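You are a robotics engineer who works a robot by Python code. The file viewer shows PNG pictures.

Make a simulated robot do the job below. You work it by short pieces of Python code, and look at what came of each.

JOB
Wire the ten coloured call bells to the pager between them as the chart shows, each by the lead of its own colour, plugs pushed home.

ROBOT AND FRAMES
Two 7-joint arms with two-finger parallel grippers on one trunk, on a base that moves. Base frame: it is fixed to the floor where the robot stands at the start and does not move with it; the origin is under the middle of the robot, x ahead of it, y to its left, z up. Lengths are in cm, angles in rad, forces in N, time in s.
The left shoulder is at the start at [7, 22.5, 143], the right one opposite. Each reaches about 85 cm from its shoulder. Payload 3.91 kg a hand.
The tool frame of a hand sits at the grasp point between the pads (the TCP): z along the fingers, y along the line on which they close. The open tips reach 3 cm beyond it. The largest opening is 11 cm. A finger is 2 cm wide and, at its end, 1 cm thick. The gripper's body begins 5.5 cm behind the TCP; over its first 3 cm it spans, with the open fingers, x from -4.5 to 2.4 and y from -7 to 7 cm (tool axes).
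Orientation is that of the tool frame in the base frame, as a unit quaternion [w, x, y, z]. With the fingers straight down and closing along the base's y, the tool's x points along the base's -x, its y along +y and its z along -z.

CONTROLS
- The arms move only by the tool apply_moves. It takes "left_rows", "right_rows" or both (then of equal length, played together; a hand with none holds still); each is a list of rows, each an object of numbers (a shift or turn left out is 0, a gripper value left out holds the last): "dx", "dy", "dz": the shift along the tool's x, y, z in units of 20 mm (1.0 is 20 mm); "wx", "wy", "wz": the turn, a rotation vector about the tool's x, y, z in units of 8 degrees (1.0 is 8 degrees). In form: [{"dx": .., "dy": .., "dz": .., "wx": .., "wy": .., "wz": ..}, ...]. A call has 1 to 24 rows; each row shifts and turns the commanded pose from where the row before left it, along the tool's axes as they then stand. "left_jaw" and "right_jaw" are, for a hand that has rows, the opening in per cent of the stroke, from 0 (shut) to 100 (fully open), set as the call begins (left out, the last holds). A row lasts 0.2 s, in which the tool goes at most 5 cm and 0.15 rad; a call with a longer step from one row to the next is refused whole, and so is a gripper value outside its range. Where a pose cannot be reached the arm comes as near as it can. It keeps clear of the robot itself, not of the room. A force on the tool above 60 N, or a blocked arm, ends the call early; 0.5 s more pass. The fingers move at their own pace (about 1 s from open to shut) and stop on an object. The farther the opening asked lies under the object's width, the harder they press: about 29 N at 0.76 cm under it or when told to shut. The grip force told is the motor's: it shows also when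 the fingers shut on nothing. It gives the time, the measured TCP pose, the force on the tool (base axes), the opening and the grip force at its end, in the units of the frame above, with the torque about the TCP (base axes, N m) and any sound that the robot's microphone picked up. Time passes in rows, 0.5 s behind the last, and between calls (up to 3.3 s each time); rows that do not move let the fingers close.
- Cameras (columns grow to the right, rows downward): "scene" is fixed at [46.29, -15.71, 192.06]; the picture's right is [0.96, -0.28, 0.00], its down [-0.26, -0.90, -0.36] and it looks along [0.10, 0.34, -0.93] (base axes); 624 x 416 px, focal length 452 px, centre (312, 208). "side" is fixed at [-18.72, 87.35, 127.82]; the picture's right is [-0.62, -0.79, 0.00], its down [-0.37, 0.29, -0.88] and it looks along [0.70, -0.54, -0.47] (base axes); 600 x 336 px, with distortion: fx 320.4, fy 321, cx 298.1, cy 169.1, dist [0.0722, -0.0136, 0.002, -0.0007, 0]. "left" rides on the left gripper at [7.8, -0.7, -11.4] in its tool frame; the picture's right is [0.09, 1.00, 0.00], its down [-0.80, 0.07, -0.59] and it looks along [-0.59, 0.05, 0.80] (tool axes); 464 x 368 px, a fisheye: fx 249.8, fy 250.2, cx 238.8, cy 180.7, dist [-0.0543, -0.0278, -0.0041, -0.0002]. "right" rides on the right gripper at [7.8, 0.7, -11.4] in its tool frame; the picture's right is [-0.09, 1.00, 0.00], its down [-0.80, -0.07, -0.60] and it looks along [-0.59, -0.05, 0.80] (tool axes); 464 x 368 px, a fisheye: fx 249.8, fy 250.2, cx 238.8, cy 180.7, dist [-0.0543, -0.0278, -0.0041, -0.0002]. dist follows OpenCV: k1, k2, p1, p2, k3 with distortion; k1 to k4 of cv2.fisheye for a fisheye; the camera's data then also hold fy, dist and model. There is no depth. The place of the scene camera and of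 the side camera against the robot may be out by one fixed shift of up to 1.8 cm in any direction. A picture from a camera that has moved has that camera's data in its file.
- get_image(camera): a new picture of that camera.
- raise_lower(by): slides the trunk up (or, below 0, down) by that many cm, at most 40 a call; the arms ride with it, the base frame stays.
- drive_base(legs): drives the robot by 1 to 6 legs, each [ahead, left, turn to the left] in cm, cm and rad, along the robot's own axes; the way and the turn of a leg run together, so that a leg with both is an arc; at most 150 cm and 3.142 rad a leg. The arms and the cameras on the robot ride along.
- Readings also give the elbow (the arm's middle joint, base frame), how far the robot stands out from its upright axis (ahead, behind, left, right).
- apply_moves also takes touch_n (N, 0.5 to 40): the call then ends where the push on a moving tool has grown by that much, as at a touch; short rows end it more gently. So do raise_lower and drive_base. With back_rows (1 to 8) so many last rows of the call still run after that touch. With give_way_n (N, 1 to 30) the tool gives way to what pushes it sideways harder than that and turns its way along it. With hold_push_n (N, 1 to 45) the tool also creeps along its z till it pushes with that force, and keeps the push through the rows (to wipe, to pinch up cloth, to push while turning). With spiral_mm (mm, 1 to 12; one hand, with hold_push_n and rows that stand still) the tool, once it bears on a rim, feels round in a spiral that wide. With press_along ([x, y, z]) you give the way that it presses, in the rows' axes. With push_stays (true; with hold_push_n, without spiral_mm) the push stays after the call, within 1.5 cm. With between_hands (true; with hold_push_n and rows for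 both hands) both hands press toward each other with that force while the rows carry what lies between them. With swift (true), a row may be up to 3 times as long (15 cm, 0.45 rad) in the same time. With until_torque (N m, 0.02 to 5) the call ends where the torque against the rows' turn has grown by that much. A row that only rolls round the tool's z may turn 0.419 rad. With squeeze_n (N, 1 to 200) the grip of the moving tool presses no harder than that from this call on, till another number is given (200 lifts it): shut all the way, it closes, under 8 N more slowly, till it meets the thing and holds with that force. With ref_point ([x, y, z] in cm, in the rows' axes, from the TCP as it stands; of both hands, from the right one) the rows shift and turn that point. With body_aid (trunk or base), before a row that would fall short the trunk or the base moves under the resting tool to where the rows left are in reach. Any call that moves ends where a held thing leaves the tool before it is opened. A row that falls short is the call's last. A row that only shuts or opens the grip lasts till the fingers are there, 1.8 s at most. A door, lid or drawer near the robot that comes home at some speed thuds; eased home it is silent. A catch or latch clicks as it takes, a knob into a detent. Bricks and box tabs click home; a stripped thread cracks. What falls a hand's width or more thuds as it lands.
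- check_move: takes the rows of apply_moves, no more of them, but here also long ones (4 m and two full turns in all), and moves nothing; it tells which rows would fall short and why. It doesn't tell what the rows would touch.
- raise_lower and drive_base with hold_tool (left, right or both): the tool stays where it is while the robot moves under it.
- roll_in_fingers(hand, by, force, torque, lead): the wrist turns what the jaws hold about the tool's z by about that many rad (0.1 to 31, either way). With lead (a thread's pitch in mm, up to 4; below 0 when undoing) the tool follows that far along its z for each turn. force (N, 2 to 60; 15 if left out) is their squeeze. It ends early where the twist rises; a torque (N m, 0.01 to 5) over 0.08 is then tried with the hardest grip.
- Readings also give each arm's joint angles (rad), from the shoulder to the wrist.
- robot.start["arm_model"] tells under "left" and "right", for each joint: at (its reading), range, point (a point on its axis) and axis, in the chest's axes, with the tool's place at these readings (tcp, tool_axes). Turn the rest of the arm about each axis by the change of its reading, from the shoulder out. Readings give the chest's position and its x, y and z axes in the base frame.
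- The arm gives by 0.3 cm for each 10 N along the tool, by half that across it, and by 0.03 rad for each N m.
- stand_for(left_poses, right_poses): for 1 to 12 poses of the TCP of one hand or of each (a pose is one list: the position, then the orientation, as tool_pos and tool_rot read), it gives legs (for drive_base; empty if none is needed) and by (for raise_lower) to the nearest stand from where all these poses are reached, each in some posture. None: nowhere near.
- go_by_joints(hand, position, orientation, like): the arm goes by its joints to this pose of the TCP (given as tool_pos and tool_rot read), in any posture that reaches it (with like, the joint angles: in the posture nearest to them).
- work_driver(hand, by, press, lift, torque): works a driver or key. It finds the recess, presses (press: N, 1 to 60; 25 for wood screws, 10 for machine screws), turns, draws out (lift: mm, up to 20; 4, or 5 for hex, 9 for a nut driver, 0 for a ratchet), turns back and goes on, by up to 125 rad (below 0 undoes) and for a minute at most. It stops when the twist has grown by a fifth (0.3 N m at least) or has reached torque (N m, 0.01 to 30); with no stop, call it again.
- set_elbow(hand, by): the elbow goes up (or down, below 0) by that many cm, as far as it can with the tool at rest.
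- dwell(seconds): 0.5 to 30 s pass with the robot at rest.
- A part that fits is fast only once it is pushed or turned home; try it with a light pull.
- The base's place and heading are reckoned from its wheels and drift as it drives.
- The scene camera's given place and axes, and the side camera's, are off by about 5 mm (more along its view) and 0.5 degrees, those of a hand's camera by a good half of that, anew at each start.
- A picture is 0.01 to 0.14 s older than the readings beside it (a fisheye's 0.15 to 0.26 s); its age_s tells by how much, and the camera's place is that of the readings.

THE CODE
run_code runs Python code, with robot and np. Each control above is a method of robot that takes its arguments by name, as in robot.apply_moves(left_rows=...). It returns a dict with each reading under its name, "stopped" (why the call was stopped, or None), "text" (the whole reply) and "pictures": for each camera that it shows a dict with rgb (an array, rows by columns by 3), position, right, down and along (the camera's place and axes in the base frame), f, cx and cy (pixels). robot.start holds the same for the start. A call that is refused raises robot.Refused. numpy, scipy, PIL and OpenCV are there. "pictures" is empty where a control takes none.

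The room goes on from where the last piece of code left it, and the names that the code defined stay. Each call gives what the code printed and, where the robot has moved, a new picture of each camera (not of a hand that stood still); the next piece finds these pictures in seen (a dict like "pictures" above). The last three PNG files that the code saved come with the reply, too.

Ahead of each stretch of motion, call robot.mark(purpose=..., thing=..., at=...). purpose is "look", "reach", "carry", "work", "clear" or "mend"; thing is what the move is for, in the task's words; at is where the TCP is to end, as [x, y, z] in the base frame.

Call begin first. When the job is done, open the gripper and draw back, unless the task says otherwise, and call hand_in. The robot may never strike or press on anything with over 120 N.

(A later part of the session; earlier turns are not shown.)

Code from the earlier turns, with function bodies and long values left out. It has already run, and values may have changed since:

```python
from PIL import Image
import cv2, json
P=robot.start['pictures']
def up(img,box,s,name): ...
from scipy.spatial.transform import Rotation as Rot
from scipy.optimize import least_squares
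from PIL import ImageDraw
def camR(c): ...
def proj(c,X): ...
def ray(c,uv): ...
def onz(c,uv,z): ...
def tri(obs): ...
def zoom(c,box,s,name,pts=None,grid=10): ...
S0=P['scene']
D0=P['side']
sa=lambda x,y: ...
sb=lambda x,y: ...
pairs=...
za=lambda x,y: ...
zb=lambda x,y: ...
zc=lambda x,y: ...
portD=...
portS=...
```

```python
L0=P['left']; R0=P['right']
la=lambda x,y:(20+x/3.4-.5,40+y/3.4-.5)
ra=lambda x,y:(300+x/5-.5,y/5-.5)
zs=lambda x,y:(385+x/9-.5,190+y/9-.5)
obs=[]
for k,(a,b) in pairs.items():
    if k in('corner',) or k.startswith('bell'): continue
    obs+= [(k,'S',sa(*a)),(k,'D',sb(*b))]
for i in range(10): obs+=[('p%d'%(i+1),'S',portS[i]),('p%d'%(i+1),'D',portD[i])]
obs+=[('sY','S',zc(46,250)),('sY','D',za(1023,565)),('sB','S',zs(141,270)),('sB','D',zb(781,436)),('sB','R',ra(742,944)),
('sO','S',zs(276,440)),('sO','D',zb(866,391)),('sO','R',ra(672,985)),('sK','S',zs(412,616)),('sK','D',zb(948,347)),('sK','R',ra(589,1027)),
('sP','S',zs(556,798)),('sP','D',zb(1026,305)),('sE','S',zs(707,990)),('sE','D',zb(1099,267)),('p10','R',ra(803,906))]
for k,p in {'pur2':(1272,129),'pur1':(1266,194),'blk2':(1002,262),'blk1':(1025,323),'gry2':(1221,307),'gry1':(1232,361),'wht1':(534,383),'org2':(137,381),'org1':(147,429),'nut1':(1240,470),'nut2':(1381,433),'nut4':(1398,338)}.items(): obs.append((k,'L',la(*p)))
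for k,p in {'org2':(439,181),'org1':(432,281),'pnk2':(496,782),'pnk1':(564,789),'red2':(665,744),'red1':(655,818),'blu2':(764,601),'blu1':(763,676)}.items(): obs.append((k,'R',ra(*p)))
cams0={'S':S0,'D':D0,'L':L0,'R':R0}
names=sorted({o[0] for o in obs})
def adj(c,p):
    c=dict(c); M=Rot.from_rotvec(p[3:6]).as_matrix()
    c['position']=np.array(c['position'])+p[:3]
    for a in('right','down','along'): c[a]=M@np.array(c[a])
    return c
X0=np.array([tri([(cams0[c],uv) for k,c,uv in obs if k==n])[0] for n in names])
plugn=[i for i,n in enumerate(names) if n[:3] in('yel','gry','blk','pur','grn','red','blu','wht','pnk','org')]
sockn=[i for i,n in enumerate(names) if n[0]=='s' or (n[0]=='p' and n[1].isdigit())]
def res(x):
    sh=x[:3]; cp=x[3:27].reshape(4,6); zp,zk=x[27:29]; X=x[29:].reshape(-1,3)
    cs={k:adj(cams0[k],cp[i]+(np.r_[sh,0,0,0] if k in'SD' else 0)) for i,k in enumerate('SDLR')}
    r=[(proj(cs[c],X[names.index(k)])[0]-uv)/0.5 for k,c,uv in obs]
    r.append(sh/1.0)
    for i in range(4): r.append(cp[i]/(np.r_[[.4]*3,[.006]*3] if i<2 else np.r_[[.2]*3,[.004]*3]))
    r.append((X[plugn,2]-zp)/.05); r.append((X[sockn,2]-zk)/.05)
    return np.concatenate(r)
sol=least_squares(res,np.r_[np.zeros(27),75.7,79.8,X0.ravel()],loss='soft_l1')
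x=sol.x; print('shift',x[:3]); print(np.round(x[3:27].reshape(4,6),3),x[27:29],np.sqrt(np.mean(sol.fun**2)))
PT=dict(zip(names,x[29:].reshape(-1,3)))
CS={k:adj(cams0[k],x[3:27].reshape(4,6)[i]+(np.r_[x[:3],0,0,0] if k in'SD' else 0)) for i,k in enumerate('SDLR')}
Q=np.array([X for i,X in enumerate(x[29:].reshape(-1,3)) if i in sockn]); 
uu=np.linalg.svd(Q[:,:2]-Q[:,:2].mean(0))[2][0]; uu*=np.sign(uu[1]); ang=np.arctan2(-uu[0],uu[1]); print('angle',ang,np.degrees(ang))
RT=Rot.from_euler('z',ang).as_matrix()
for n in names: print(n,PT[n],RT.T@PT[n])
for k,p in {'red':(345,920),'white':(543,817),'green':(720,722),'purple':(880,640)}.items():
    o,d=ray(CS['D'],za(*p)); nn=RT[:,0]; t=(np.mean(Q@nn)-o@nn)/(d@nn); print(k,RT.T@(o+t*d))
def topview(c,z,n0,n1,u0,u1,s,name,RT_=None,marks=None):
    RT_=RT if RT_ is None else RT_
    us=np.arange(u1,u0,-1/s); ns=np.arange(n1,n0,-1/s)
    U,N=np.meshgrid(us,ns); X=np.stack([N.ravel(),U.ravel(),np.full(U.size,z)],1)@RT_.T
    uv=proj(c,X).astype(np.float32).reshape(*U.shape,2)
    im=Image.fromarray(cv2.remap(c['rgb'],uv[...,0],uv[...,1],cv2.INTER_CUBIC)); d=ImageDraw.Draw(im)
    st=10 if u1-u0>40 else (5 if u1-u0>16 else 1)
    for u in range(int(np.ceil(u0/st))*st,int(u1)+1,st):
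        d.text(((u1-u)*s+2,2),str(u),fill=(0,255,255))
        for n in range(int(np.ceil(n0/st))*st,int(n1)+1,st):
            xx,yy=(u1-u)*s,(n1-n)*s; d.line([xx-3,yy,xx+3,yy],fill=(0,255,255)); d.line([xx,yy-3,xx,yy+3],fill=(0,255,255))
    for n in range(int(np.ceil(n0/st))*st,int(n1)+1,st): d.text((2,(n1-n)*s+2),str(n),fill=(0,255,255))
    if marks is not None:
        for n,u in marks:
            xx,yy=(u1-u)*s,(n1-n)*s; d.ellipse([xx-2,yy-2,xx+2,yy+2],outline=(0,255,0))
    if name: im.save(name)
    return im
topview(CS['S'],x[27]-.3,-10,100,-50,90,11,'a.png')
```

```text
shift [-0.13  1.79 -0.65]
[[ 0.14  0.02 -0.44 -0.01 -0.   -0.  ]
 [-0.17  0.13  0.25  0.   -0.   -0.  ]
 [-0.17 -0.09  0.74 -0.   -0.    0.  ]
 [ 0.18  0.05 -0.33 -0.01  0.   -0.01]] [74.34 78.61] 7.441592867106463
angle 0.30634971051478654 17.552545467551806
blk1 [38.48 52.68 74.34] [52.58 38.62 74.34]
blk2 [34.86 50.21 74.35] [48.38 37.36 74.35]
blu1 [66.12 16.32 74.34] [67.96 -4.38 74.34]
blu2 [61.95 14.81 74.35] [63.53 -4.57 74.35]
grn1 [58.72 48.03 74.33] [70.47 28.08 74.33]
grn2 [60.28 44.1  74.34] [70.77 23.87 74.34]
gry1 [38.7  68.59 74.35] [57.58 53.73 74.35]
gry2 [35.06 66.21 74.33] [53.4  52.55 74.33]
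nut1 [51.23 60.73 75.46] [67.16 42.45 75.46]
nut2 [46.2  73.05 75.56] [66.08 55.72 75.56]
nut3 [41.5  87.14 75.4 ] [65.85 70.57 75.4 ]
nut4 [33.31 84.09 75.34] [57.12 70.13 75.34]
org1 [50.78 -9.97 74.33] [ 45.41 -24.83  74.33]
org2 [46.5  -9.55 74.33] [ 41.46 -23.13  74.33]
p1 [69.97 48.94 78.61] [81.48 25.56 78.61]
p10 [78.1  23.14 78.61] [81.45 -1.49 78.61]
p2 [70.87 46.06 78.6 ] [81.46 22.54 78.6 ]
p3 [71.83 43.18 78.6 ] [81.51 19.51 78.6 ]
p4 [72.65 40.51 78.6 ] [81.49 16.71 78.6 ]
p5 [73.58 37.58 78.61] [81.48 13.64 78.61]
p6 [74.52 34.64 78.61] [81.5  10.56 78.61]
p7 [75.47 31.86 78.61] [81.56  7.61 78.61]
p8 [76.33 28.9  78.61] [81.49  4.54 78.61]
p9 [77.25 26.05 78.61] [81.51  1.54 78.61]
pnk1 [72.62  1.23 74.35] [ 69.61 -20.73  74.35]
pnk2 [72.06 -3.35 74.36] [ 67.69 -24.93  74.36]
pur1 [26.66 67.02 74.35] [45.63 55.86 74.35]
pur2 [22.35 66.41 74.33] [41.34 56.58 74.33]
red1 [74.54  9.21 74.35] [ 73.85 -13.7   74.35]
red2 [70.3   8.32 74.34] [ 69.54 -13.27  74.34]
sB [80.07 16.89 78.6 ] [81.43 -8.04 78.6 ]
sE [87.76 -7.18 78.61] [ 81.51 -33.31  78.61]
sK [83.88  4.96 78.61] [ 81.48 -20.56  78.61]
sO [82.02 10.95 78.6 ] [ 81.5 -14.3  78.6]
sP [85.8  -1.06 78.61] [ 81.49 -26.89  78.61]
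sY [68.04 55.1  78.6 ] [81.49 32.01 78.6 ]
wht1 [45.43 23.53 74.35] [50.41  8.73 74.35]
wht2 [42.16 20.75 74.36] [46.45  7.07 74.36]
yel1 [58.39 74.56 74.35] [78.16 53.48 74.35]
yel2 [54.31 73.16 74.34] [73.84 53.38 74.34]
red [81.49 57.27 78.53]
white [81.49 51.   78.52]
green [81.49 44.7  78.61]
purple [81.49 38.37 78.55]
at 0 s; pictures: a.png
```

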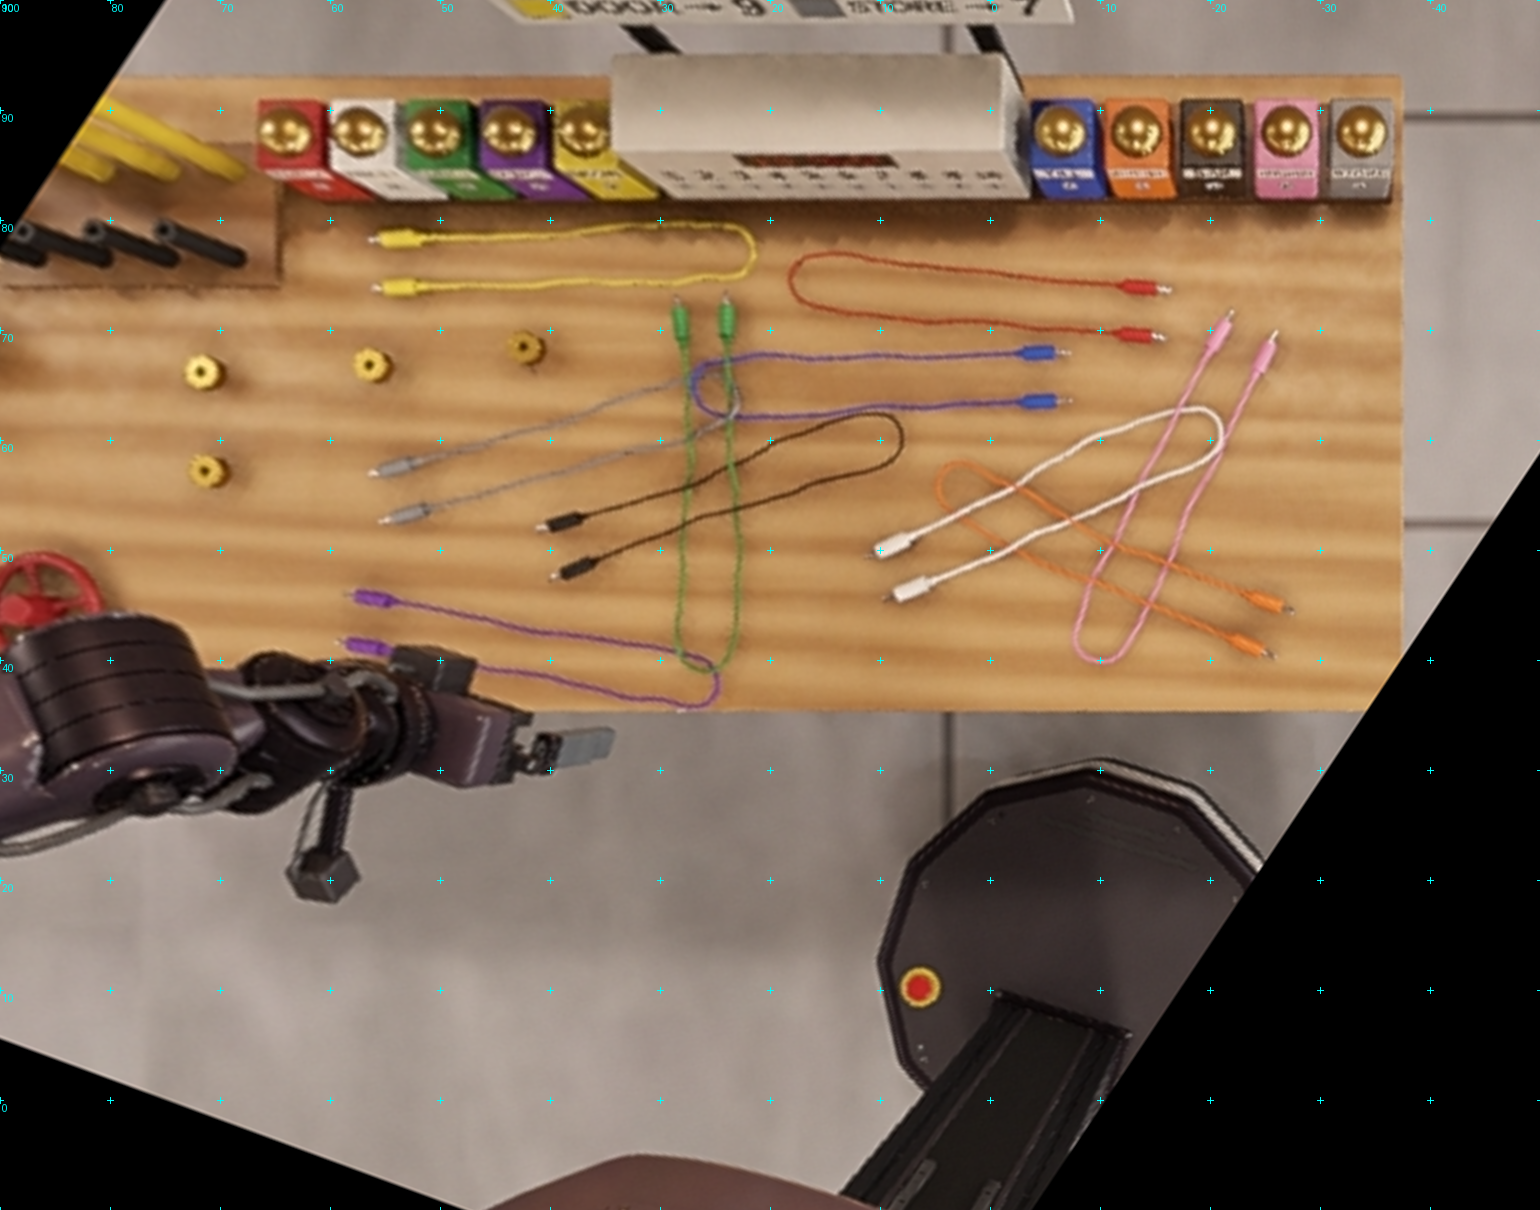

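```python
r=sol.fun[:2*len(obs)].reshape(-1,2)*.5
for o,e in zip(obs,r):
    if np.hypot(*e)>1: print(o[0],o[1],e)
```

```text
nut1 S [-4.58 -0.45]
nut1 D [0.09 2.4 ]
nut2 S [-1.92 -0.56]
nut1 L [-44.39  12.15]
nut2 L [-38.54  10.02]
at 0 s; pictures: none, as the robot has not moved
```

```python
obs=[(({'nut1':'nut2','nut2':'nut3'}.get(k,k) if c=='L' else k),c,uv) for k,c,uv in obs]
sol=least_squares(res,np.r_[np.zeros(27),75.7,79.8,X0.ravel()],loss='soft_l1')
x=sol.x; print('shift',x[:3]); print(np.round(x[3:27].reshape(4,6)*[1,1,1,100,100,100],3),x[27:29],np.sqrt(np.mean(sol.fun**2)))
PT=dict(zip(names,x[29:].reshape(-1,3)))
CS={k:adj(cams0[k],x[3:27].reshape(4,6)[i]+(np.r_[x[:3],0,0,0] if k in'SD' else 0)) for i,k in enumerate('SDLR')}
Q=np.array([X for i,X in enumerate(x[29:].reshape(-1,3)) if i in sockn]); 
uu=np.linalg.svd(Q[:,:2]-Q[:,:2].mean(0))[2][0]; uu*=np.sign(uu[1]); ang=np.arctan2(-uu[0],uu[1]); print('angle',ang,np.degrees(ang))
RT=Rot.from_euler('z',ang).as_matrix()
for n in names: print(n,RT.T@PT[n])
ZP=x[27]
ims=[topview(CS['L'],ZP-.3,32,66,0,64,22,None),topview(CS['S'],ZP-.3,42,76,0,64,22,None)]
o=Image.new('RGB',(ims[0].width,ims[0].height*2)); o.paste(ims[0],(0,0)); o.paste(ims[1],(0,ims[0].height)); o.save('a.png')
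topview(CS['R'],ZP-.3,36,80,-34,4,26,'b.png')
zoom(D0,(325,40,425,135),11,'c.png')
```

```text
shift [ 0.06  1.9  -0.71]
[[ 0.21  0.09 -0.31 -0.89 -0.08 -0.45]
 [-0.2   0.06  0.17  0.3  -0.25 -0.54]
 [-0.18 -0.09  0.79 -0.01 -0.18  0.07]
 [ 0.18  0.05 -0.33 -0.49  0.22 -0.66]] [74.37 78.63] 0.4945331156469512
angle 0.3048238945221512 17.465122650860238
blk1 [52.59 38.68 74.36]
blk2 [48.39 37.44 74.37]
blu1 [67.99 -4.36 74.36]
blu2 [63.57 -4.54 74.38]
grn1 [70.5  28.08 74.35]
grn2 [70.8  23.87 74.36]
gry1 [57.56 53.8  74.38]
gry2 [53.39 52.62 74.35]
nut1 [68.22 41.58 75.38]
nut2 [66.59 55.38 75.21]
nut3 [65.94 70.52 75.31]
nut4 [57.08 70.15 75.4 ]
org1 [ 45.47 -24.78  74.35]
org2 [ 41.51 -23.09  74.35]
p1 [81.5  25.55 78.64]
p10 [81.47 -1.48 78.63]
p2 [81.48 22.53 78.63]
p3 [81.53 19.5  78.63]
p4 [81.51 16.7  78.63]
p5 [81.51 13.64 78.64]
p6 [81.52 10.56 78.64]
p7 [81.59  7.62 78.64]
p8 [81.51  4.54 78.63]
p9 [81.53  1.55 78.64]
pnk1 [ 69.65 -20.7   74.37]
pnk2 [ 67.73 -24.9   74.38]
pur1 [45.65 55.9  74.38]
pur2 [41.34 56.63 74.36]
red1 [ 73.88 -13.68  74.37]
red2 [ 69.57 -13.24  74.37]
sB [81.45 -8.03 78.63]
sE [ 81.53 -33.28  78.63]
sK [ 81.5  -20.54  78.63]
sO [ 81.52 -14.28  78.63]
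sP [ 81.51 -26.86  78.63]
sY [81.51 32.   78.62]
wht1 [50.46  8.79 74.37]
wht2 [46.49  7.11 74.38]
yel1 [78.19 53.46 74.37]
yel2 [73.87 53.36 74.36]
at 0 s; pictures: a.png, b.png, c.png
```

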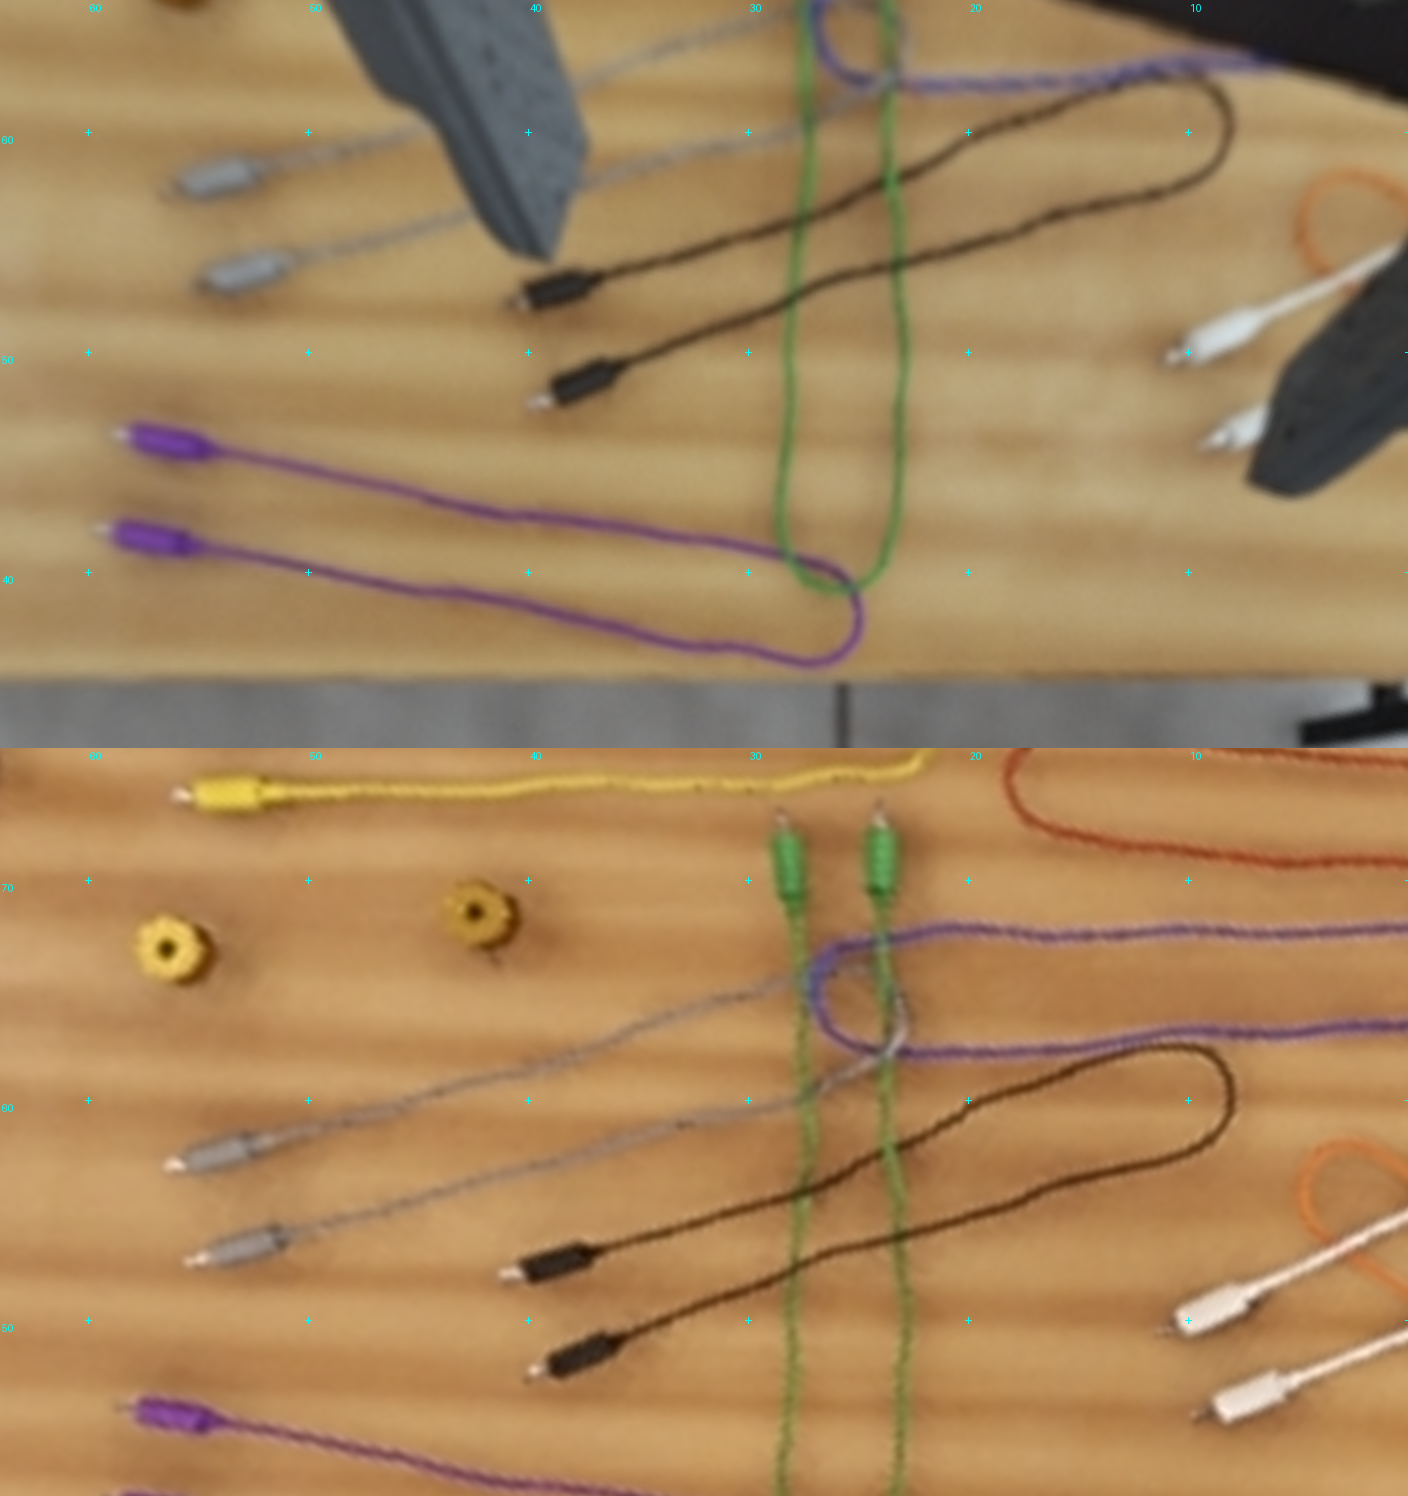

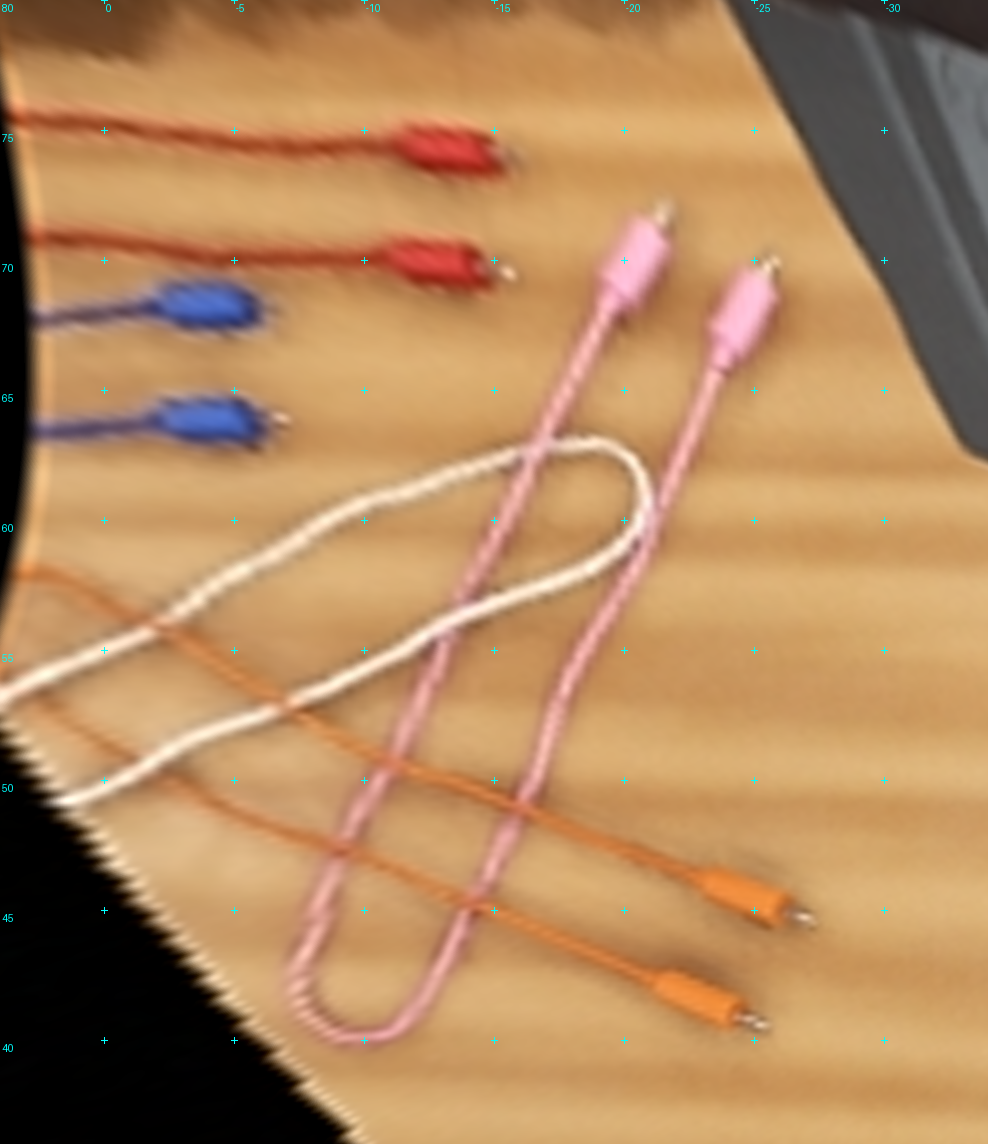

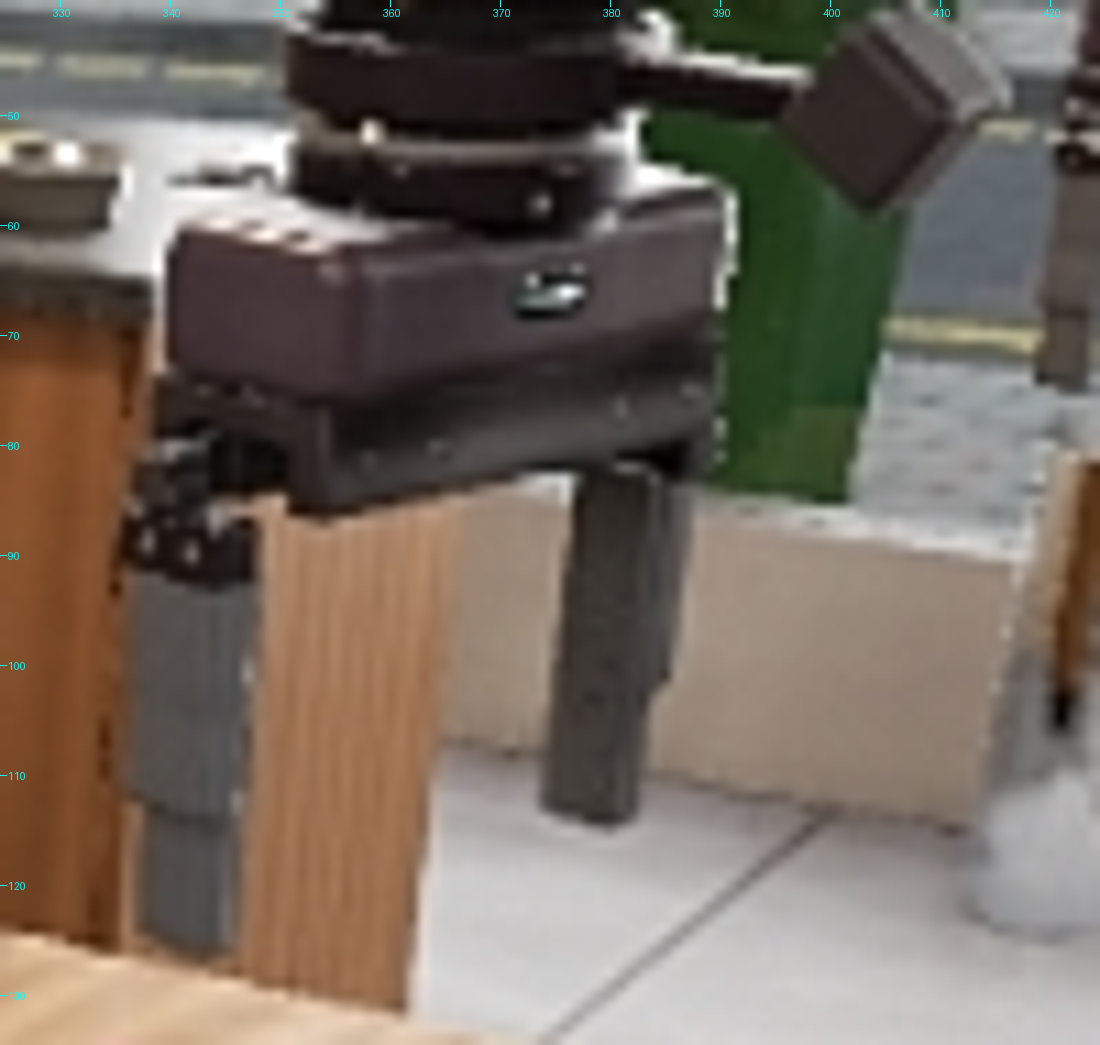

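```python
import time
print(robot.start['left_tool_pos'],robot.start['left_tool_rot'])
AM=robot.start['arm_model']
def fk(side,q):
    m=AM[side]; R=np.eye(3); t=np.zeros(3); pts=[];axs=[]
    for i in range(7):
        p=R@np.array(m['point'][i])+t; a=R@np.array(m['axis'][i]); a/=np.linalg.norm(a); pts.append(p); axs.append(a)
        M=Rot.from_rotvec(a*(q[i]-m['at'][i])).as_matrix()
        R=M@R; t=M@(t-p)+p
    return R@np.array(m['tcp'])+t, R@np.array(m['tool_axes']).T, np.array(pts), np.array(axs)
def ik(side,p,R,q0,it=150):
    rg=np.array(AM[side]['range']); q=np.array(q0,float); mid=rg.mean(1); hw=(rg[:,1]-rg[:,0])/2
    for k in range(it):
        pp,RR,pts,axs=fk(side,q)
        e=np.r_[(p-pp)/20,Rot.from_matrix(R@RR.T).as_rotvec()]
        J=np.vstack([np.cross(axs,pp-pts).T/20,axs.T])
        Ji=J.T@np.linalg.inv(J@J.T+1e-3*np.eye(6))
        g=-((q-mid)/hw)**5*0.3
        dq=Ji@e+(np.eye(7)-Ji@J)@g
        q=np.clip(q+dq*min(1,.3/max(abs(dq).max(),1e-9)),rg[:,0]+.01,rg[:,1]-.01)
        if k>25 and np.linalg.norm(e)<2e-3 and abs(dq).max()<3e-3: break
    return q,np.linalg.norm(e),np.min(np.minimum(q-rg[:,0],rg[:,1]-q)),pts
DOWN=np.array([[-1,0,0],[0,1,0],[0,0,-1.]]).T
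def RTool(yaw,tilt=12,roll=0):
    # table frame; pin along -x tool; tool z leans toward the pin
    return Rot.from_euler('z',yaw,degrees=True).as_matrix()@Rot.from_euler('x',roll,degrees=True).as_matrix()@Rot.from_euler('y',-tilt,degrees=True).as_matrix()@DOWN
print(RTool(0))
tasks={'left':[('yel',73.9,53.4,90),('pur',41.3,56.6,80),('grn',70.5,28,0),('wht',50.5,8.8,112),('red2',69.6,-13.2,-95),('gry',53.4,52.6,102),('blk',48.4,37.4,108),('bRed',79.5,57.3,0),('bY',79.5,32,0),('p1',79.5,25.5,0),('p10',79.5,-1.5,0)],
'right':[('gry1',57.6,53.8,102),('blk',52.6,38.7,105),('blu',68,-4.4,-90),('red',73.9,-13.7,-95),('org',41.5,-23.1,-113),('pnk',67.7,-24.9,-25),('wht',46.5,7.1,112),('bE',79.5,-33.3,0),('p1',79.5,25.5,0),('p10',79.5,-1.5,0)]}
seeds={'left':[0.3,0.8,0,1.4,0,-1.0,0],'right':[0.3,0.8,0,1.4,0,-1.0,0]}
seeds['right']=AM['right']['at']; seeds['left']=AM['left']['at']
for st in [(22,15,118),(26,15,118)]:
    print(st)
    for side in tasks:
        for nm,n,u,yaw in tasks[side]:
            z=81.2 if n==79.5 else 77
            p=np.array([n-st[0]-.5,u-st[1],z-st[2]])
            q,e,mg,pts=ik(side,p,RTool(yaw),seeds[side])
            print('  ',side,nm,q,round(e,3),round(mg,2),pts[3]+[st[0],st[1],st[2]])
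```

```text
[27.21, 35.05, 106.17] [-0.001, 0.0, 1.0, -0.001]
[[-0.98  0.    0.21]
 [ 0.    1.    0.  ]
 [-0.21  0.   -0.98]]
(22, 15, 118)
   left yel [ 0.26  0.25  0.07  1.48  0.09 -1.74  1.35] 0.0 0.27 [38.   44.97 90.55]
   left pur [ 1.24  1.89 -2.03  2.32 -0.91 -0.62  2.99] 0.246 0.01 [ 20.98  66.45 119.68]
   left grn [-1.14  2.56  0.8   1.81 -0.8  -0.17  2.86] 0.757 0.01 [ 52.54  52.79 127.59]
   left wht [ 0.32  0.04 -1.29  1.71  0.71 -2.    2.52] 0.136 0.01 [38.57 36.67 89.73]
   left red2 [-1.14  2.56  1.    1.61 -0.64  0.06  1.79] 2.477 0.01 [ 52.54  52.58 127.94]
   left gry [ 0.17  1.14 -0.5   2.02 -1.46 -0.75  2.99] 0.956 0.01 [ 32.57  64.27 105.19]
   left blk [-0.38  0.62 -0.52  2.3   0.64 -1.87  1.98] 0.0 0.13 [20.81 53.98 94.21]
   left bRed [-1.14  2.38  0.42  1.33 -0.56  0.32  2.25] 0.184 0.01 [ 49.58  57.45 125.75]
   left bY [-1.14  2.56  0.8   1.53 -0.81  0.07  2.67] 0.648 0.01 [ 52.54  52.79 127.59]
   left p1 [-1.14  2.56  0.88  1.53 -0.86  0.04  2.77] 0.903 0.01 [ 52.55  52.7  127.72]
   left p10 [-1.14  2.56  1.16  1.49 -1.08 -0.07  2.99] 2.166 0.01 [ 52.5   52.46 128.22]
   right gry1 [ 0.54 -0.39 -0.77  0.64 -0.43 -1.39 -0.33] 1.49 0.01 [43.94  5.14 95.56]
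   right blk [ 0.1  -0.39 -0.91  1.36 -0.05 -1.61 -0.83] 0.042 0.01 [32.44  5.32 91.16]
   right blu [ 0.17  0.27 -0.48  1.74  0.41 -1.89  1.61] 0.0 0.11 [ 35.44 -14.63  89.61]
   right red [ 0.3   0.25 -0.27  1.51  0.46 -1.83  1.39] 0.0 0.18 [ 38.98 -14.6   90.71]
   right org [-0.8   0.19  0.2   2.35  0.78 -1.68  1.17] 0.0 0.16 [  8.78 -13.54  96.15]
   right pnk [ 0.04  0.1   0.24  1.76  0.67 -1.64 -0.46] 0.0 0.37 [ 31.91 -11.01  88.34]
   right wht [-0.51  0.16 -0.53  2.28  0.44 -1.75 -1.85] 0.0 0.23 [ 15.44 -11.24  91.2 ]
   right bE [ 0.56  0.19  0.43  1.2   0.47 -1.61 -0.94] 0.0 0.4 [ 45.74 -14.22  94.26]
   right p1 [ 0.74 -0.3  -0.54  0.91 -0.64 -1.5   1.25] 0.0 0.1 [49.03  2.33 98.39]
   right p10 [ 0.38  0.02 -0.29  1.5   0.59 -1.69 -0.3 ] 0.0 0.32 [41.67 -7.47 90.97]
(26, 15, 118)
   left yel [ 0.12  0.24  0.11  1.64  0.09 -1.77  1.33] 0.0 0.24 [38.18 44.85 89.49]
   left pur [ 1.21  2.04 -2.12  2.38 -0.77 -0.66  2.99] 0.067 0.01 [ 20.93  64.93 121.34]
   left grn [ 1.13  0.68 -1.54  1.8  -1.28 -0.56  2.6 ] 0.0 0.19 [ 54.76  54.82 107.75]
   left wht [ 0.3   0.08 -1.39  1.79  0.73 -2.    2.61] 0.157 0.01 [41.98 37.72 89.52]
   left red2 [-1.14  2.56  1.02  1.7  -0.65 -0.01  1.85] 2.421 0.01 [ 56.53  52.56 127.97]
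   left gry [-0.13  1.25 -0.31  2.14 -1.46 -0.69  2.99] 0.956 0.01 [ 33.18  65.66 107.83]
   left blk [-0.44  0.77 -0.66  2.38  0.8  -1.82  2.  ] 0.0 0.14 [24.56 57.4  97.09]
   left bRed [-1.1   2.28  0.37  1.5  -0.57  0.23  2.23] 0.0 0.05 [ 51.35  59.62 125.57]
   left bY [-1.14  2.56  0.79  1.68 -0.82 -0.    2.72] 0.492 0.01 [ 56.54  52.8  127.57]
   left p1 [-1.14  2.56  0.88  1.67 -0.87 -0.03  2.84] 0.762 0.01 [ 56.55  52.7  127.72]
   left p10 [-1.14  2.56  1.17  1.59 -1.12 -0.11  2.99] 2.064 0.01 [ 56.49  52.45 128.25]
   right gry1 [ 0.42 -0.39 -0.88  0.76 -0.39 -1.43 -0.32] 1.381 0.01 [44.97  5.28 93.86]
   right blk [ 0.04 -0.35 -1.04  1.45  0.09 -1.62 -0.87] 0.0 0.05 [34.66  4.35 90.51]
   right blu [ 0.06  0.32 -0.49  1.88  0.4  -1.91  1.67] 0.0 0.1 [ 36.2  -16.23  89.46]
   right red [ 0.16  0.28 -0.24  1.68  0.4  -1.85  1.46] 0.0 0.15 [ 39.12 -15.55  89.78]
   right org [-0.91  0.07  0.22  2.4   0.91 -1.59  0.97] 0.0 0.11 [ 10.28 -10.19  97.97]
   right pnk [-0.07  0.07  0.28  1.89  0.69 -1.65 -0.51] 0.0 0.36 [ 32.37 -10.25  88.07]
   right wht [-0.57  0.31 -0.67  2.35  0.63 -1.68 -1.87] 0.0 0.16 [ 18.24 -15.45  92.77]
   right bE [ 0.43  0.17  0.47  1.39  0.46 -1.68 -0.95] 0.0 0.33 [ 46.56 -13.65  92.12]
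   right p1 [ 0.53 -0.28 -0.68  1.2   0.05 -1.62  0.68] 0.0 0.13 [48.46  1.78 94.3 ]
   right p10 [ 0.26  0.07 -0.33  1.68  0.55 -1.73 -0.22] 0.0 0.27 [42.26 -9.07 89.61]
at 0 s; pictures: none, as the robot has not moved
```

```python
def rod(a,th):
    K=np.array([[0,-a[2],a[1]],[a[2],0,-a[0]],[-a[1],a[0],0]])
    return np.eye(3)+np.sin(th)[:,None,None]*K+(1-np.cos(th))[:,None,None]*(K@K)
def fkb(side,q):
    m=AM[side]; N=len(q); R=np.tile(np.eye(3),(N,1,1)); t=np.zeros((N,3)); pts=[];axs=[]
    for i in range(7):
        p0=np.array(m['point'][i]); a0=np.array(m['axis'][i]); a0=a0/np.linalg.norm(a0)
        pts.append(R@p0+t); axs.append(R@a0)
        M=rod(a0,q[:,i]-m['at'][i]); t=t+np.einsum('nij,nj->ni',R,p0-M@p0); R=R@M
    return R@np.array(m['tcp'])+t,R@np.array(m['tool_axes']).T,np.stack(pts,1),np.stack(axs,1)
def ikb(side,p,R,q0,it=120):
    rg=np.array(AM[side]['range']); q=np.array(q0,float); 
    for k in range(it):
        pp,RR,pts,axs=fkb(side,q)
        e=np.concatenate([(p-pp)/20,Rot.from_matrix(R@RR.transpose(0,2,1)).as_rotvec()],1)
        J=np.concatenate([np.cross(axs,pp[:,None]-pts)/20,axs],2).transpose(0,2,1)
        Ji=J.transpose(0,2,1)@np.linalg.inv(J@J.transpose(0,2,1)+1e-3*np.eye(6))
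        g=(np.exp(-(q-rg[:,0])/.15)-np.exp(-(rg[:,1]-q)/.15))*(.3 if k<it-15 else 0)
        dq=np.einsum('nij,nj->ni',Ji,e)+np.einsum('nij,nj->ni',np.eye(7)-Ji@J,g)
        q=np.clip(q+dq*np.minimum(1,.3/np.maximum(abs(dq).max(1),1e-9))[:,None],rg[:,0]+.005,rg[:,1]-.005)
    return q,np.linalg.norm(e,axis=1),np.minimum(q-rg[:,0],rg[:,1]-q).min(1),pts
def scan(side,items,st,tilt=12,show=True):
    ps=[];Rs=[];q0=[]
    sd=[[0.3,0.3,-.3,1.4,.3,-1.6],[0.5,0.8,-.9,1.4,-.3,-1.3],[0.3,0.0,-.9,1.2,.3,-1.6],[0.8,0.6,-1.4,1.0,-.6,-1.2]]
    for nm,n,u,yaw in items:
        z=81.2 if n==79.5 else 77
        for s in sd:
            ps.append([n-st[0]-.5,u-st[1],z-st[2]]); Rs.append(RTool(yaw,tilt)); q0.append(s+[np.radians(yaw)*(1 if side=='left' else -1)])
    q,e,mg,pts=ikb(side,np.array(ps),np.array(Rs),np.array(q0))
    sc=np.where(e<.005,mg,-e).reshape(len(items),-1); out=[]
    for i,it in enumerate(items):
        j=i*len(sd)+sc[i].argmax(); out.append(sc[i].max())
        if show: print('  ',side,it[0],q[j],round(sc[i].max(),2),pts[j,3]+st)
    return np.array(out)
print([t[0] for t in tasks['left']],[t[0] for t in tasks['right']])
for st in [(22,12,122),(26,12,122),(26,12,128),(26,20,124),(26,28,124),(26,4,124),(26,-4,124)]:
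    print(st,scan('left',tasks['left'],st,show=False),scan('right',tasks['right'],st,show=False))
scan('left',tasks['left'],(25,12,124)); scan('right',tasks['right'],(25,12,124));
```

```text
['yel', 'pur', 'grn', 'wht', 'red2', 'gry', 'blk', 'bRed', 'bY', 'p1', 'p10'] ['gry1', 'blk', 'blu', 'red', 'org', 'pnk', 'wht', 'bE', 'p1', 'p10']
(22, 12, 122) [ 0.41  0.13  0.45  0.06 -0.68  0.34  0.3   0.55  0.42  0.39  0.05] [-1.72 -0.21  0.22  0.28  0.25  0.46  0.37  0.55  0.04  0.39]
(26, 12, 122) [ 0.37  0.2   0.48  0.05 -0.45  0.38  0.25  0.44  0.4   0.4   0.1 ] [-1.7  -0.06  0.21  0.26  0.2   0.38  0.32  0.43  0.09  0.4 ]
(26, 12, 128) [ 0.59  0.35  0.64  0.22 -0.64  0.51  0.44  0.66  0.53  0.5   0.1 ] [-1.47 -0.02  0.37  0.42  0.27  0.57  0.51  0.66  0.09  0.5 ]
(26, 20, 124) [ 0.37  0.15  0.53  0.11 -1.31  0.41  0.32  0.48  0.41  0.38 -0.6 ] [-0.95  0.19  0.31  0.35  0.18  0.48  0.3   0.6   0.26  0.42]
(26, 28, 124) [ 0.33  0.13  0.47  0.03 -1.96  0.36  0.21  0.43  0.37  0.3  -1.39] [-0.11  0.34  0.35  0.41  0.22  0.6   0.18  0.63  0.36  0.43]
(26, 4, 124) [0.54 0.26 0.46 0.14 0.11 0.43 0.34 0.6  0.43 0.42 0.26] [-2.08 -0.9   0.23  0.28  0.22  0.51  0.48  0.48 -0.62  0.38]
(26, -4, 124) [0.64 0.34 0.4  0.23 0.15 0.48 0.42 0.63 0.47 0.43 0.36] [-2.95 -1.68  0.23  0.26  0.24  0.52  0.43  0.43 -1.49  0.3 ]
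   left yel [ 0.22  0.28  0.27  1.34 -0.78 -1.56  2.03] 0.44 [39.69 43.23 96.51]
   left pur [-0.69 -0.03  0.88  2.09 -1.18 -1.18  1.86] 0.29 [13.56 35.04 99.98]
   left grn [-0.02  0.12 -0.13  1.72 -0.75 -1.45  0.89] 0.52 [33.   37.65 94.21]
   left wht [ 0.12  0.14 -1.22  1.73  0.54 -1.9   2.62] 0.11 [35.92 36.68 94.41]
   left red2 [ 0.68 -0.4  -0.65  0.53 -0.58 -1.16 -0.28] -0.55 [ 49.85  21.71 103.88]
   left gry [-0.47  0.09  0.3   2.01  0.37 -1.58  1.18] 0.43 [19.82 37.72 96.58]
   left blk [-0.58  0.52 -0.42  2.19  0.75 -1.63  1.76] 0.32 [ 18.63  48.69 100.98]
   left bRed [ 0.41  0.25  0.57  1.19 -0.92 -1.45  0.3 ] 0.55 [44.66 42.92 98.39]
   left bY [ 0.26  0.03  0.06  1.49 -0.78 -1.54  0.73] 0.43 [41.17 35.31 95.6 ]
   left p1 [ 0.28  0.01 -0.13  1.47 -0.73 -1.53  0.85] 0.42 [41.97 34.58 95.87]
   left p10 [ 0.73 -0.31 -0.72  0.79 -0.61 -1.34  1.36] 0.09 [ 51.51  24.01 104.14]
   right gry1 [ 0.54 -0.4  -0.88  0.41 -0.27 -1.21 -0.39] -1.61 [ 45.4    2.41 100.73]
   right blk [ 0.19 -0.4  -0.96  1.1  -0.49 -1.39 -0.33] -0.07 [37.95  2.51 97.74]
   right blu [ 0.04  0.19 -0.41  1.69 -0.03 -1.74  2.01] 0.27 [ 34.67 -15.32  94.49]
   right red [ 0.16  0.17 -0.14  1.51 -0.18 -1.69  1.94] 0.32 [ 38.21 -15.28  95.08]
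   right org [-0.83  0.02  0.09  2.24  0.98 -1.42  0.96] 0.28 [ 10.89 -11.28 102.17]
   right pnk [-0.08  0.08  0.46  1.72 -0.88 -1.43  0.87] 0.48 [ 31.12 -13.88  94.14]
   right wht [-0.55  0.15 -0.66  2.12  0.67 -1.54 -1.99] 0.39 [ 17.36 -13.74  97.69]
   right bE [ 0.41  0.25  0.57  1.2  -0.92 -1.46  0.3 ] 0.55 [ 44.63 -18.96  98.28]
   right p1 [ 0.73 -0.31 -0.72  0.78 -0.6  -1.33  1.36] 0.09 [ 51.57  -0.06 104.23]
   right p10 [ 0.29  0.01 -0.13  1.47 -0.73 -1.54  0.85] 0.42 [ 42.01 -10.74  95.84]
at 0 s; pictures: none, as the robot has not moved
```

```python
tL=[('yel',73.9,53.4,90),('pur',41.3,56.6,80),('grn',70.5,28,0),('wht',50.5,8.8,112),('wht2',46.5,7.1,112),('red1',73.9,-13.7,-95),('red2',69.6,-13.2,-95),('blu',68,-4.4,-90),('bRed',79.5,57.3,0),('p9',79.5,1.5,0)]
tR=[('blu',63.6,-4.4,-90),('org',41.5,-23.1,-113),('pnk',67.7,-24.9,-25),('bP',79.5,-27,0),('p4',79.5,16.5,0),('p6',79.5,10.5,0)]
for st in [(24,3,122),(24,3,127),(27,3,122),(27,3,127),(27,3,131),(27,1.5,127),(30,3,127)]:
    print(st,scan('left',tL,st,show=False),scan('right',tR,st,show=False))
def T(X): return RT.T@np.array(X)
def onn(c,uv,n):
    o,d=ray(c,uv); nn=RT[:,0]; return T(o+d*(n-o@nn)/(d@nn))
print('red bell top corners',onn(CS['D'],za(228,848),81.5),onn(CS['D'],za(402,772),81.5),'bottom',onn(CS['D'],za(278,1050),81.5),onn(CS['D'],za(450,960),81.5))
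print('dome top',onn(CS['D'],za(250,705),84.3))
print('pager top',onn(CS['D'],zb(112,562),81.5),onn(CS['D'],zb(711,287),81.5))
print('board corner',T(onz(CS['D'],za(270,1113),73.65)),T(onz(CS['D'],za(268,1075),75.5)))
print('black peg base',T(onz(CS['S'],sa(358,150),75)),'top',T(tri([(CS['S'],sa(347,92)),(CS['D'],sb(45,845))])[0]))
print('yellow peg base',T(onz(CS['S'],sa(428,108),75)),T(onz(CS['D'],(83,244),75)))
zoom(D0,(0,160,200,336),6,'a.png')
zoom(S0,(60,0,320,110),5,'b.png')
```

```text
(24, 3, 122) [0.5  0.22 0.39 0.1  0.09 0.04 0.09 0.13 0.6  0.28] [0.17 0.18 0.48 0.42 0.07 0.19]
(24, 3, 127) [ 0.65  0.37  0.6   0.23  0.22 -0.03  0.11  0.25  0.73  0.33] [0.3  0.34 0.65 0.56 0.05 0.22]
(27, 3, 122) [0.45 0.2  0.37 0.1  0.09 0.08 0.07 0.17 0.51 0.31] [0.16 0.14 0.49 0.39 0.1  0.22]
(27, 3, 127) [0.62 0.38 0.59 0.24 0.22 0.07 0.15 0.25 0.66 0.36] [0.29 0.27 0.65 0.51 0.11 0.25]
(27, 3, 131) [0.75 0.47 0.69 0.35 0.35 0.02 0.14 0.33 0.71 0.38] [0.4  0.26 0.73 0.59 0.08 0.26]
(27, 1.5, 127) [0.64 0.37 0.58 0.25 0.24 0.12 0.18 0.26 0.67 0.38] [0.29 0.31 0.67 0.5  0.07 0.22]
(30, 3, 127) [0.59 0.39 0.6  0.24 0.23 0.12 0.17 0.27 0.62 0.38] [0.29 0.15 0.64 0.45 0.15 0.28]
red bell top corners [81.5  59.66 82.38] [81.5  54.68 82.13] bottom [81.5  59.93 75.72] [81.5  54.73 75.59]
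dome top [84.3  56.82 84.53]
pager top [81.5  27.7  86.13] [81.5  -3.66 86.2 ]
board corner [81.91 60.43 73.65] [80.99 60.58 75.5 ]
black peg base [75.98 67.43 75.  ] top [76.37 67.99 82.01]
yellow peg base [84.19 67.99 75.  ] [85.41 69.25 75.  ]
at 0 s; pictures: a.png, b.png
```

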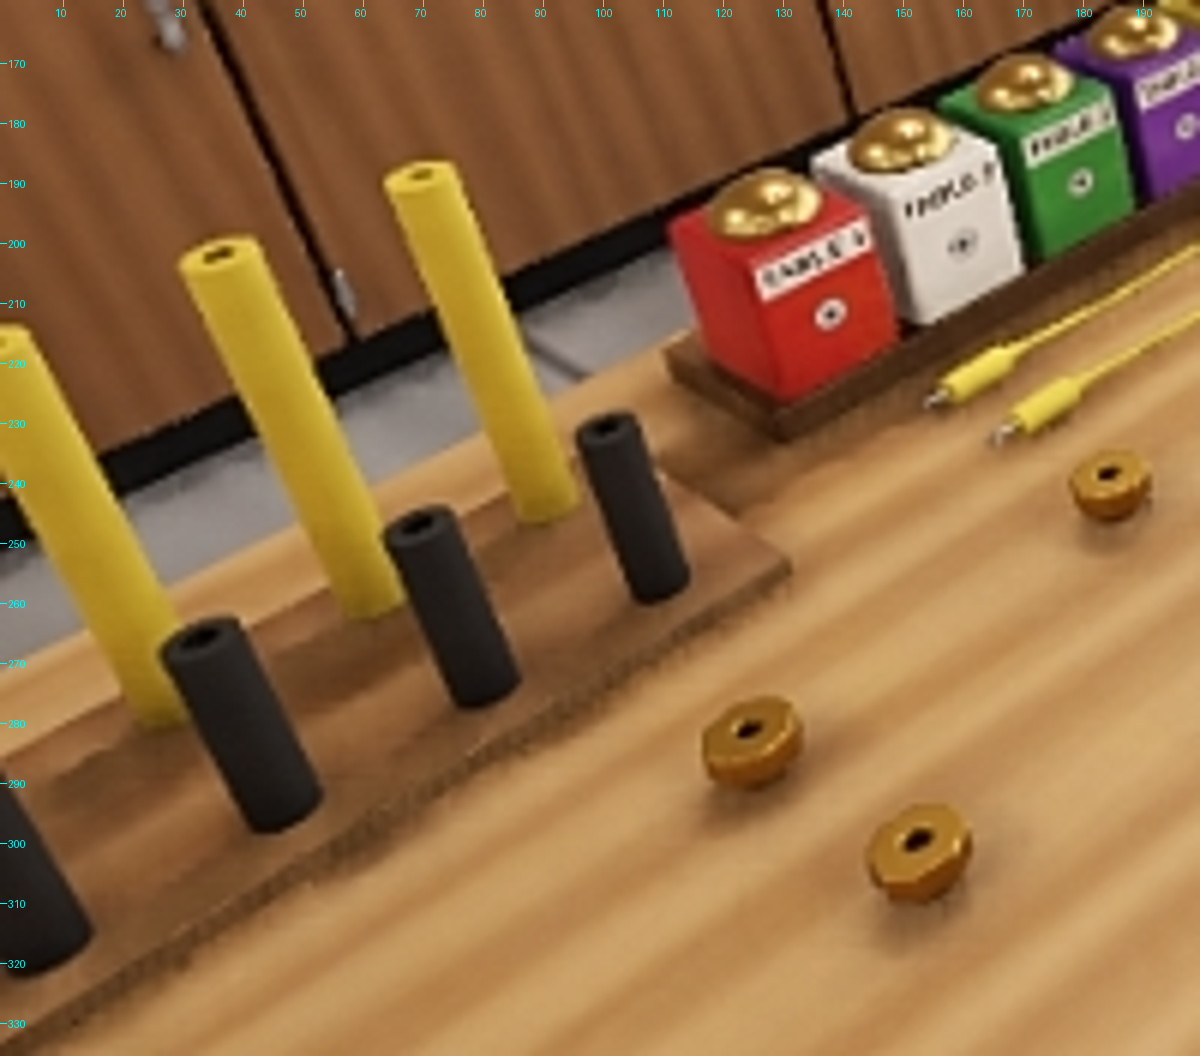

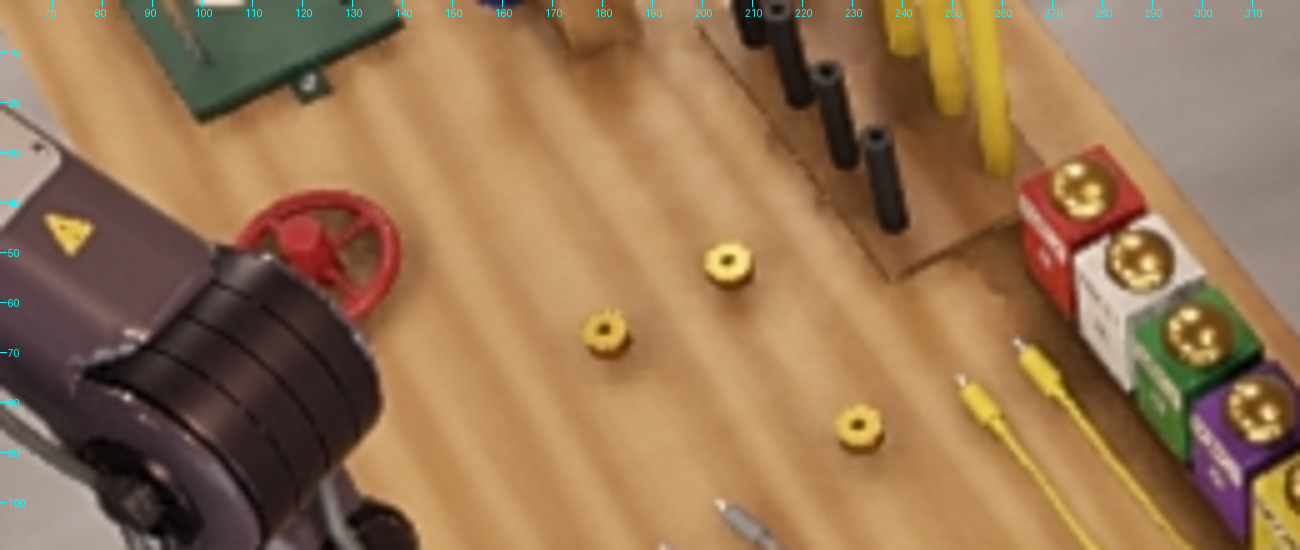

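```python
LAST=dict(robot.start); LOG=[]
def upd(r,show=False):
    LAST.update({k:v for k,v in r.items()})
    LOG.append({k:v for k,v in r.items() if k!='pictures'})
    if show: print(r['text'])
    elif r.get('stopped'): print('STOPPED:',r['stopped'])
    return r
d=(RT@np.array([28,2,0]))[:2]-np.array([.1,.04]); th=ang+.002
V=np.array([[np.sin(th),-(1-np.cos(th))],[1-np.cos(th),np.sin(th)]])/th
v=np.linalg.solve(V,d); print(d,v)
robot.mark(purpose='reach',thing='yellow lead',at=list(RT@np.array([73.9,52,86])))
r=upd(robot.drive_base(legs=[[float(v[0]),float(v[1]),float(th)]]),True)
if not r['stopped']:
    r=upd(robot.raise_lower(by=-15.5,hold_tool='right'),True)
```

```text
[26.01 10.27] [27.38  6.2 ]
time_s: 2.5
left_tool_pos: [41.54, 52.02, 106.31]
left_tool_rot: [0.0, -0.154, 0.988, -0.001]
left_contact_force: [0.0, -0.4, 0.4]
left_moment: [0.04, 0.0, 0.03]
left_width: 11.01
left_gripper_force: 0.0
left_joint angles: [-0.253, 1.836, -0.344, 2.33, -0.944, -0.195, 2.253]
left_elbow: [20.8, 63.11, 149.52]
right_tool_pos: [89.27, -7.76, 102.77]
right_tool_rot: [0.001, -0.153, 0.988, 0.0]
right_contact_force: [0.0, 0.1, 0.0]
right_moment: [0.03, 0.01, 0.01]
right_width: 11.0
right_gripper_force: 0.0
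right_joint angles: [0.401, 0.173, 0.096, 1.347, 0.557, -1.799, -0.702]
right_elbow: [54.3, -10.02, 116.64]
trunk travel left (down, up): [-92.5, 1.5]
robot x, y, heading: [26.41, 10.54, 0.312]
stands out: [59.5, 26.5, 59.3, 43.6]
chest position: [26.69, 10.46, 142.91]
chest axes: [[0.9526, 0.3043, -0.0017], [-0.3043, 0.9526, 0.0], [0.0016, 0.0006, 1.0]]
time_s: 3.3
left_tool_pos: [41.62, 52.14, 105.68]
left_tool_rot: [-0.001, -0.154, 0.988, -0.002]
left_contact_force: [-0.2, 1.0, 0.5]
left_moment: [0.01, 0.02, 0.01]
left_width: 11.01
left_gripper_force: 0.2
left_joint angles: [-0.257, 1.836, -0.34, 2.328, -0.944, -0.194, 2.253]
left_elbow: [20.71, 63.0, 148.96]
right_tool_pos: [89.37, -7.78, 102.86]
right_tool_rot: [0.0, -0.153, 0.988, -0.001]
right_contact_force: [0.5, -0.2, 0.3]
right_moment: [-0.01, 0.02, 0.0]
right_width: 11.0
right_gripper_force: 0.1
right_joint angles: [0.403, 0.178, 0.094, 1.36, 0.543, -1.813, -0.688]
right_elbow: [54.68, -10.09, 116.23]
right hand out of reach, approached as far as the arm can: row 1
trunk travel left (down, up): [-91.9, 2.1]
robot x, y, heading: [26.43, 10.55, 0.312]
stands out: [59.6, 26.5, 59.3, 43.6]
chest position: [26.68, 10.74, 142.46]
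chest axes: [[0.9525, 0.3044, -0.003], [-0.3044, 0.9525, -0.0005], [0.0027, 0.0014, 1.0]]
at 3 s; pictures: scene, right, left, side
```

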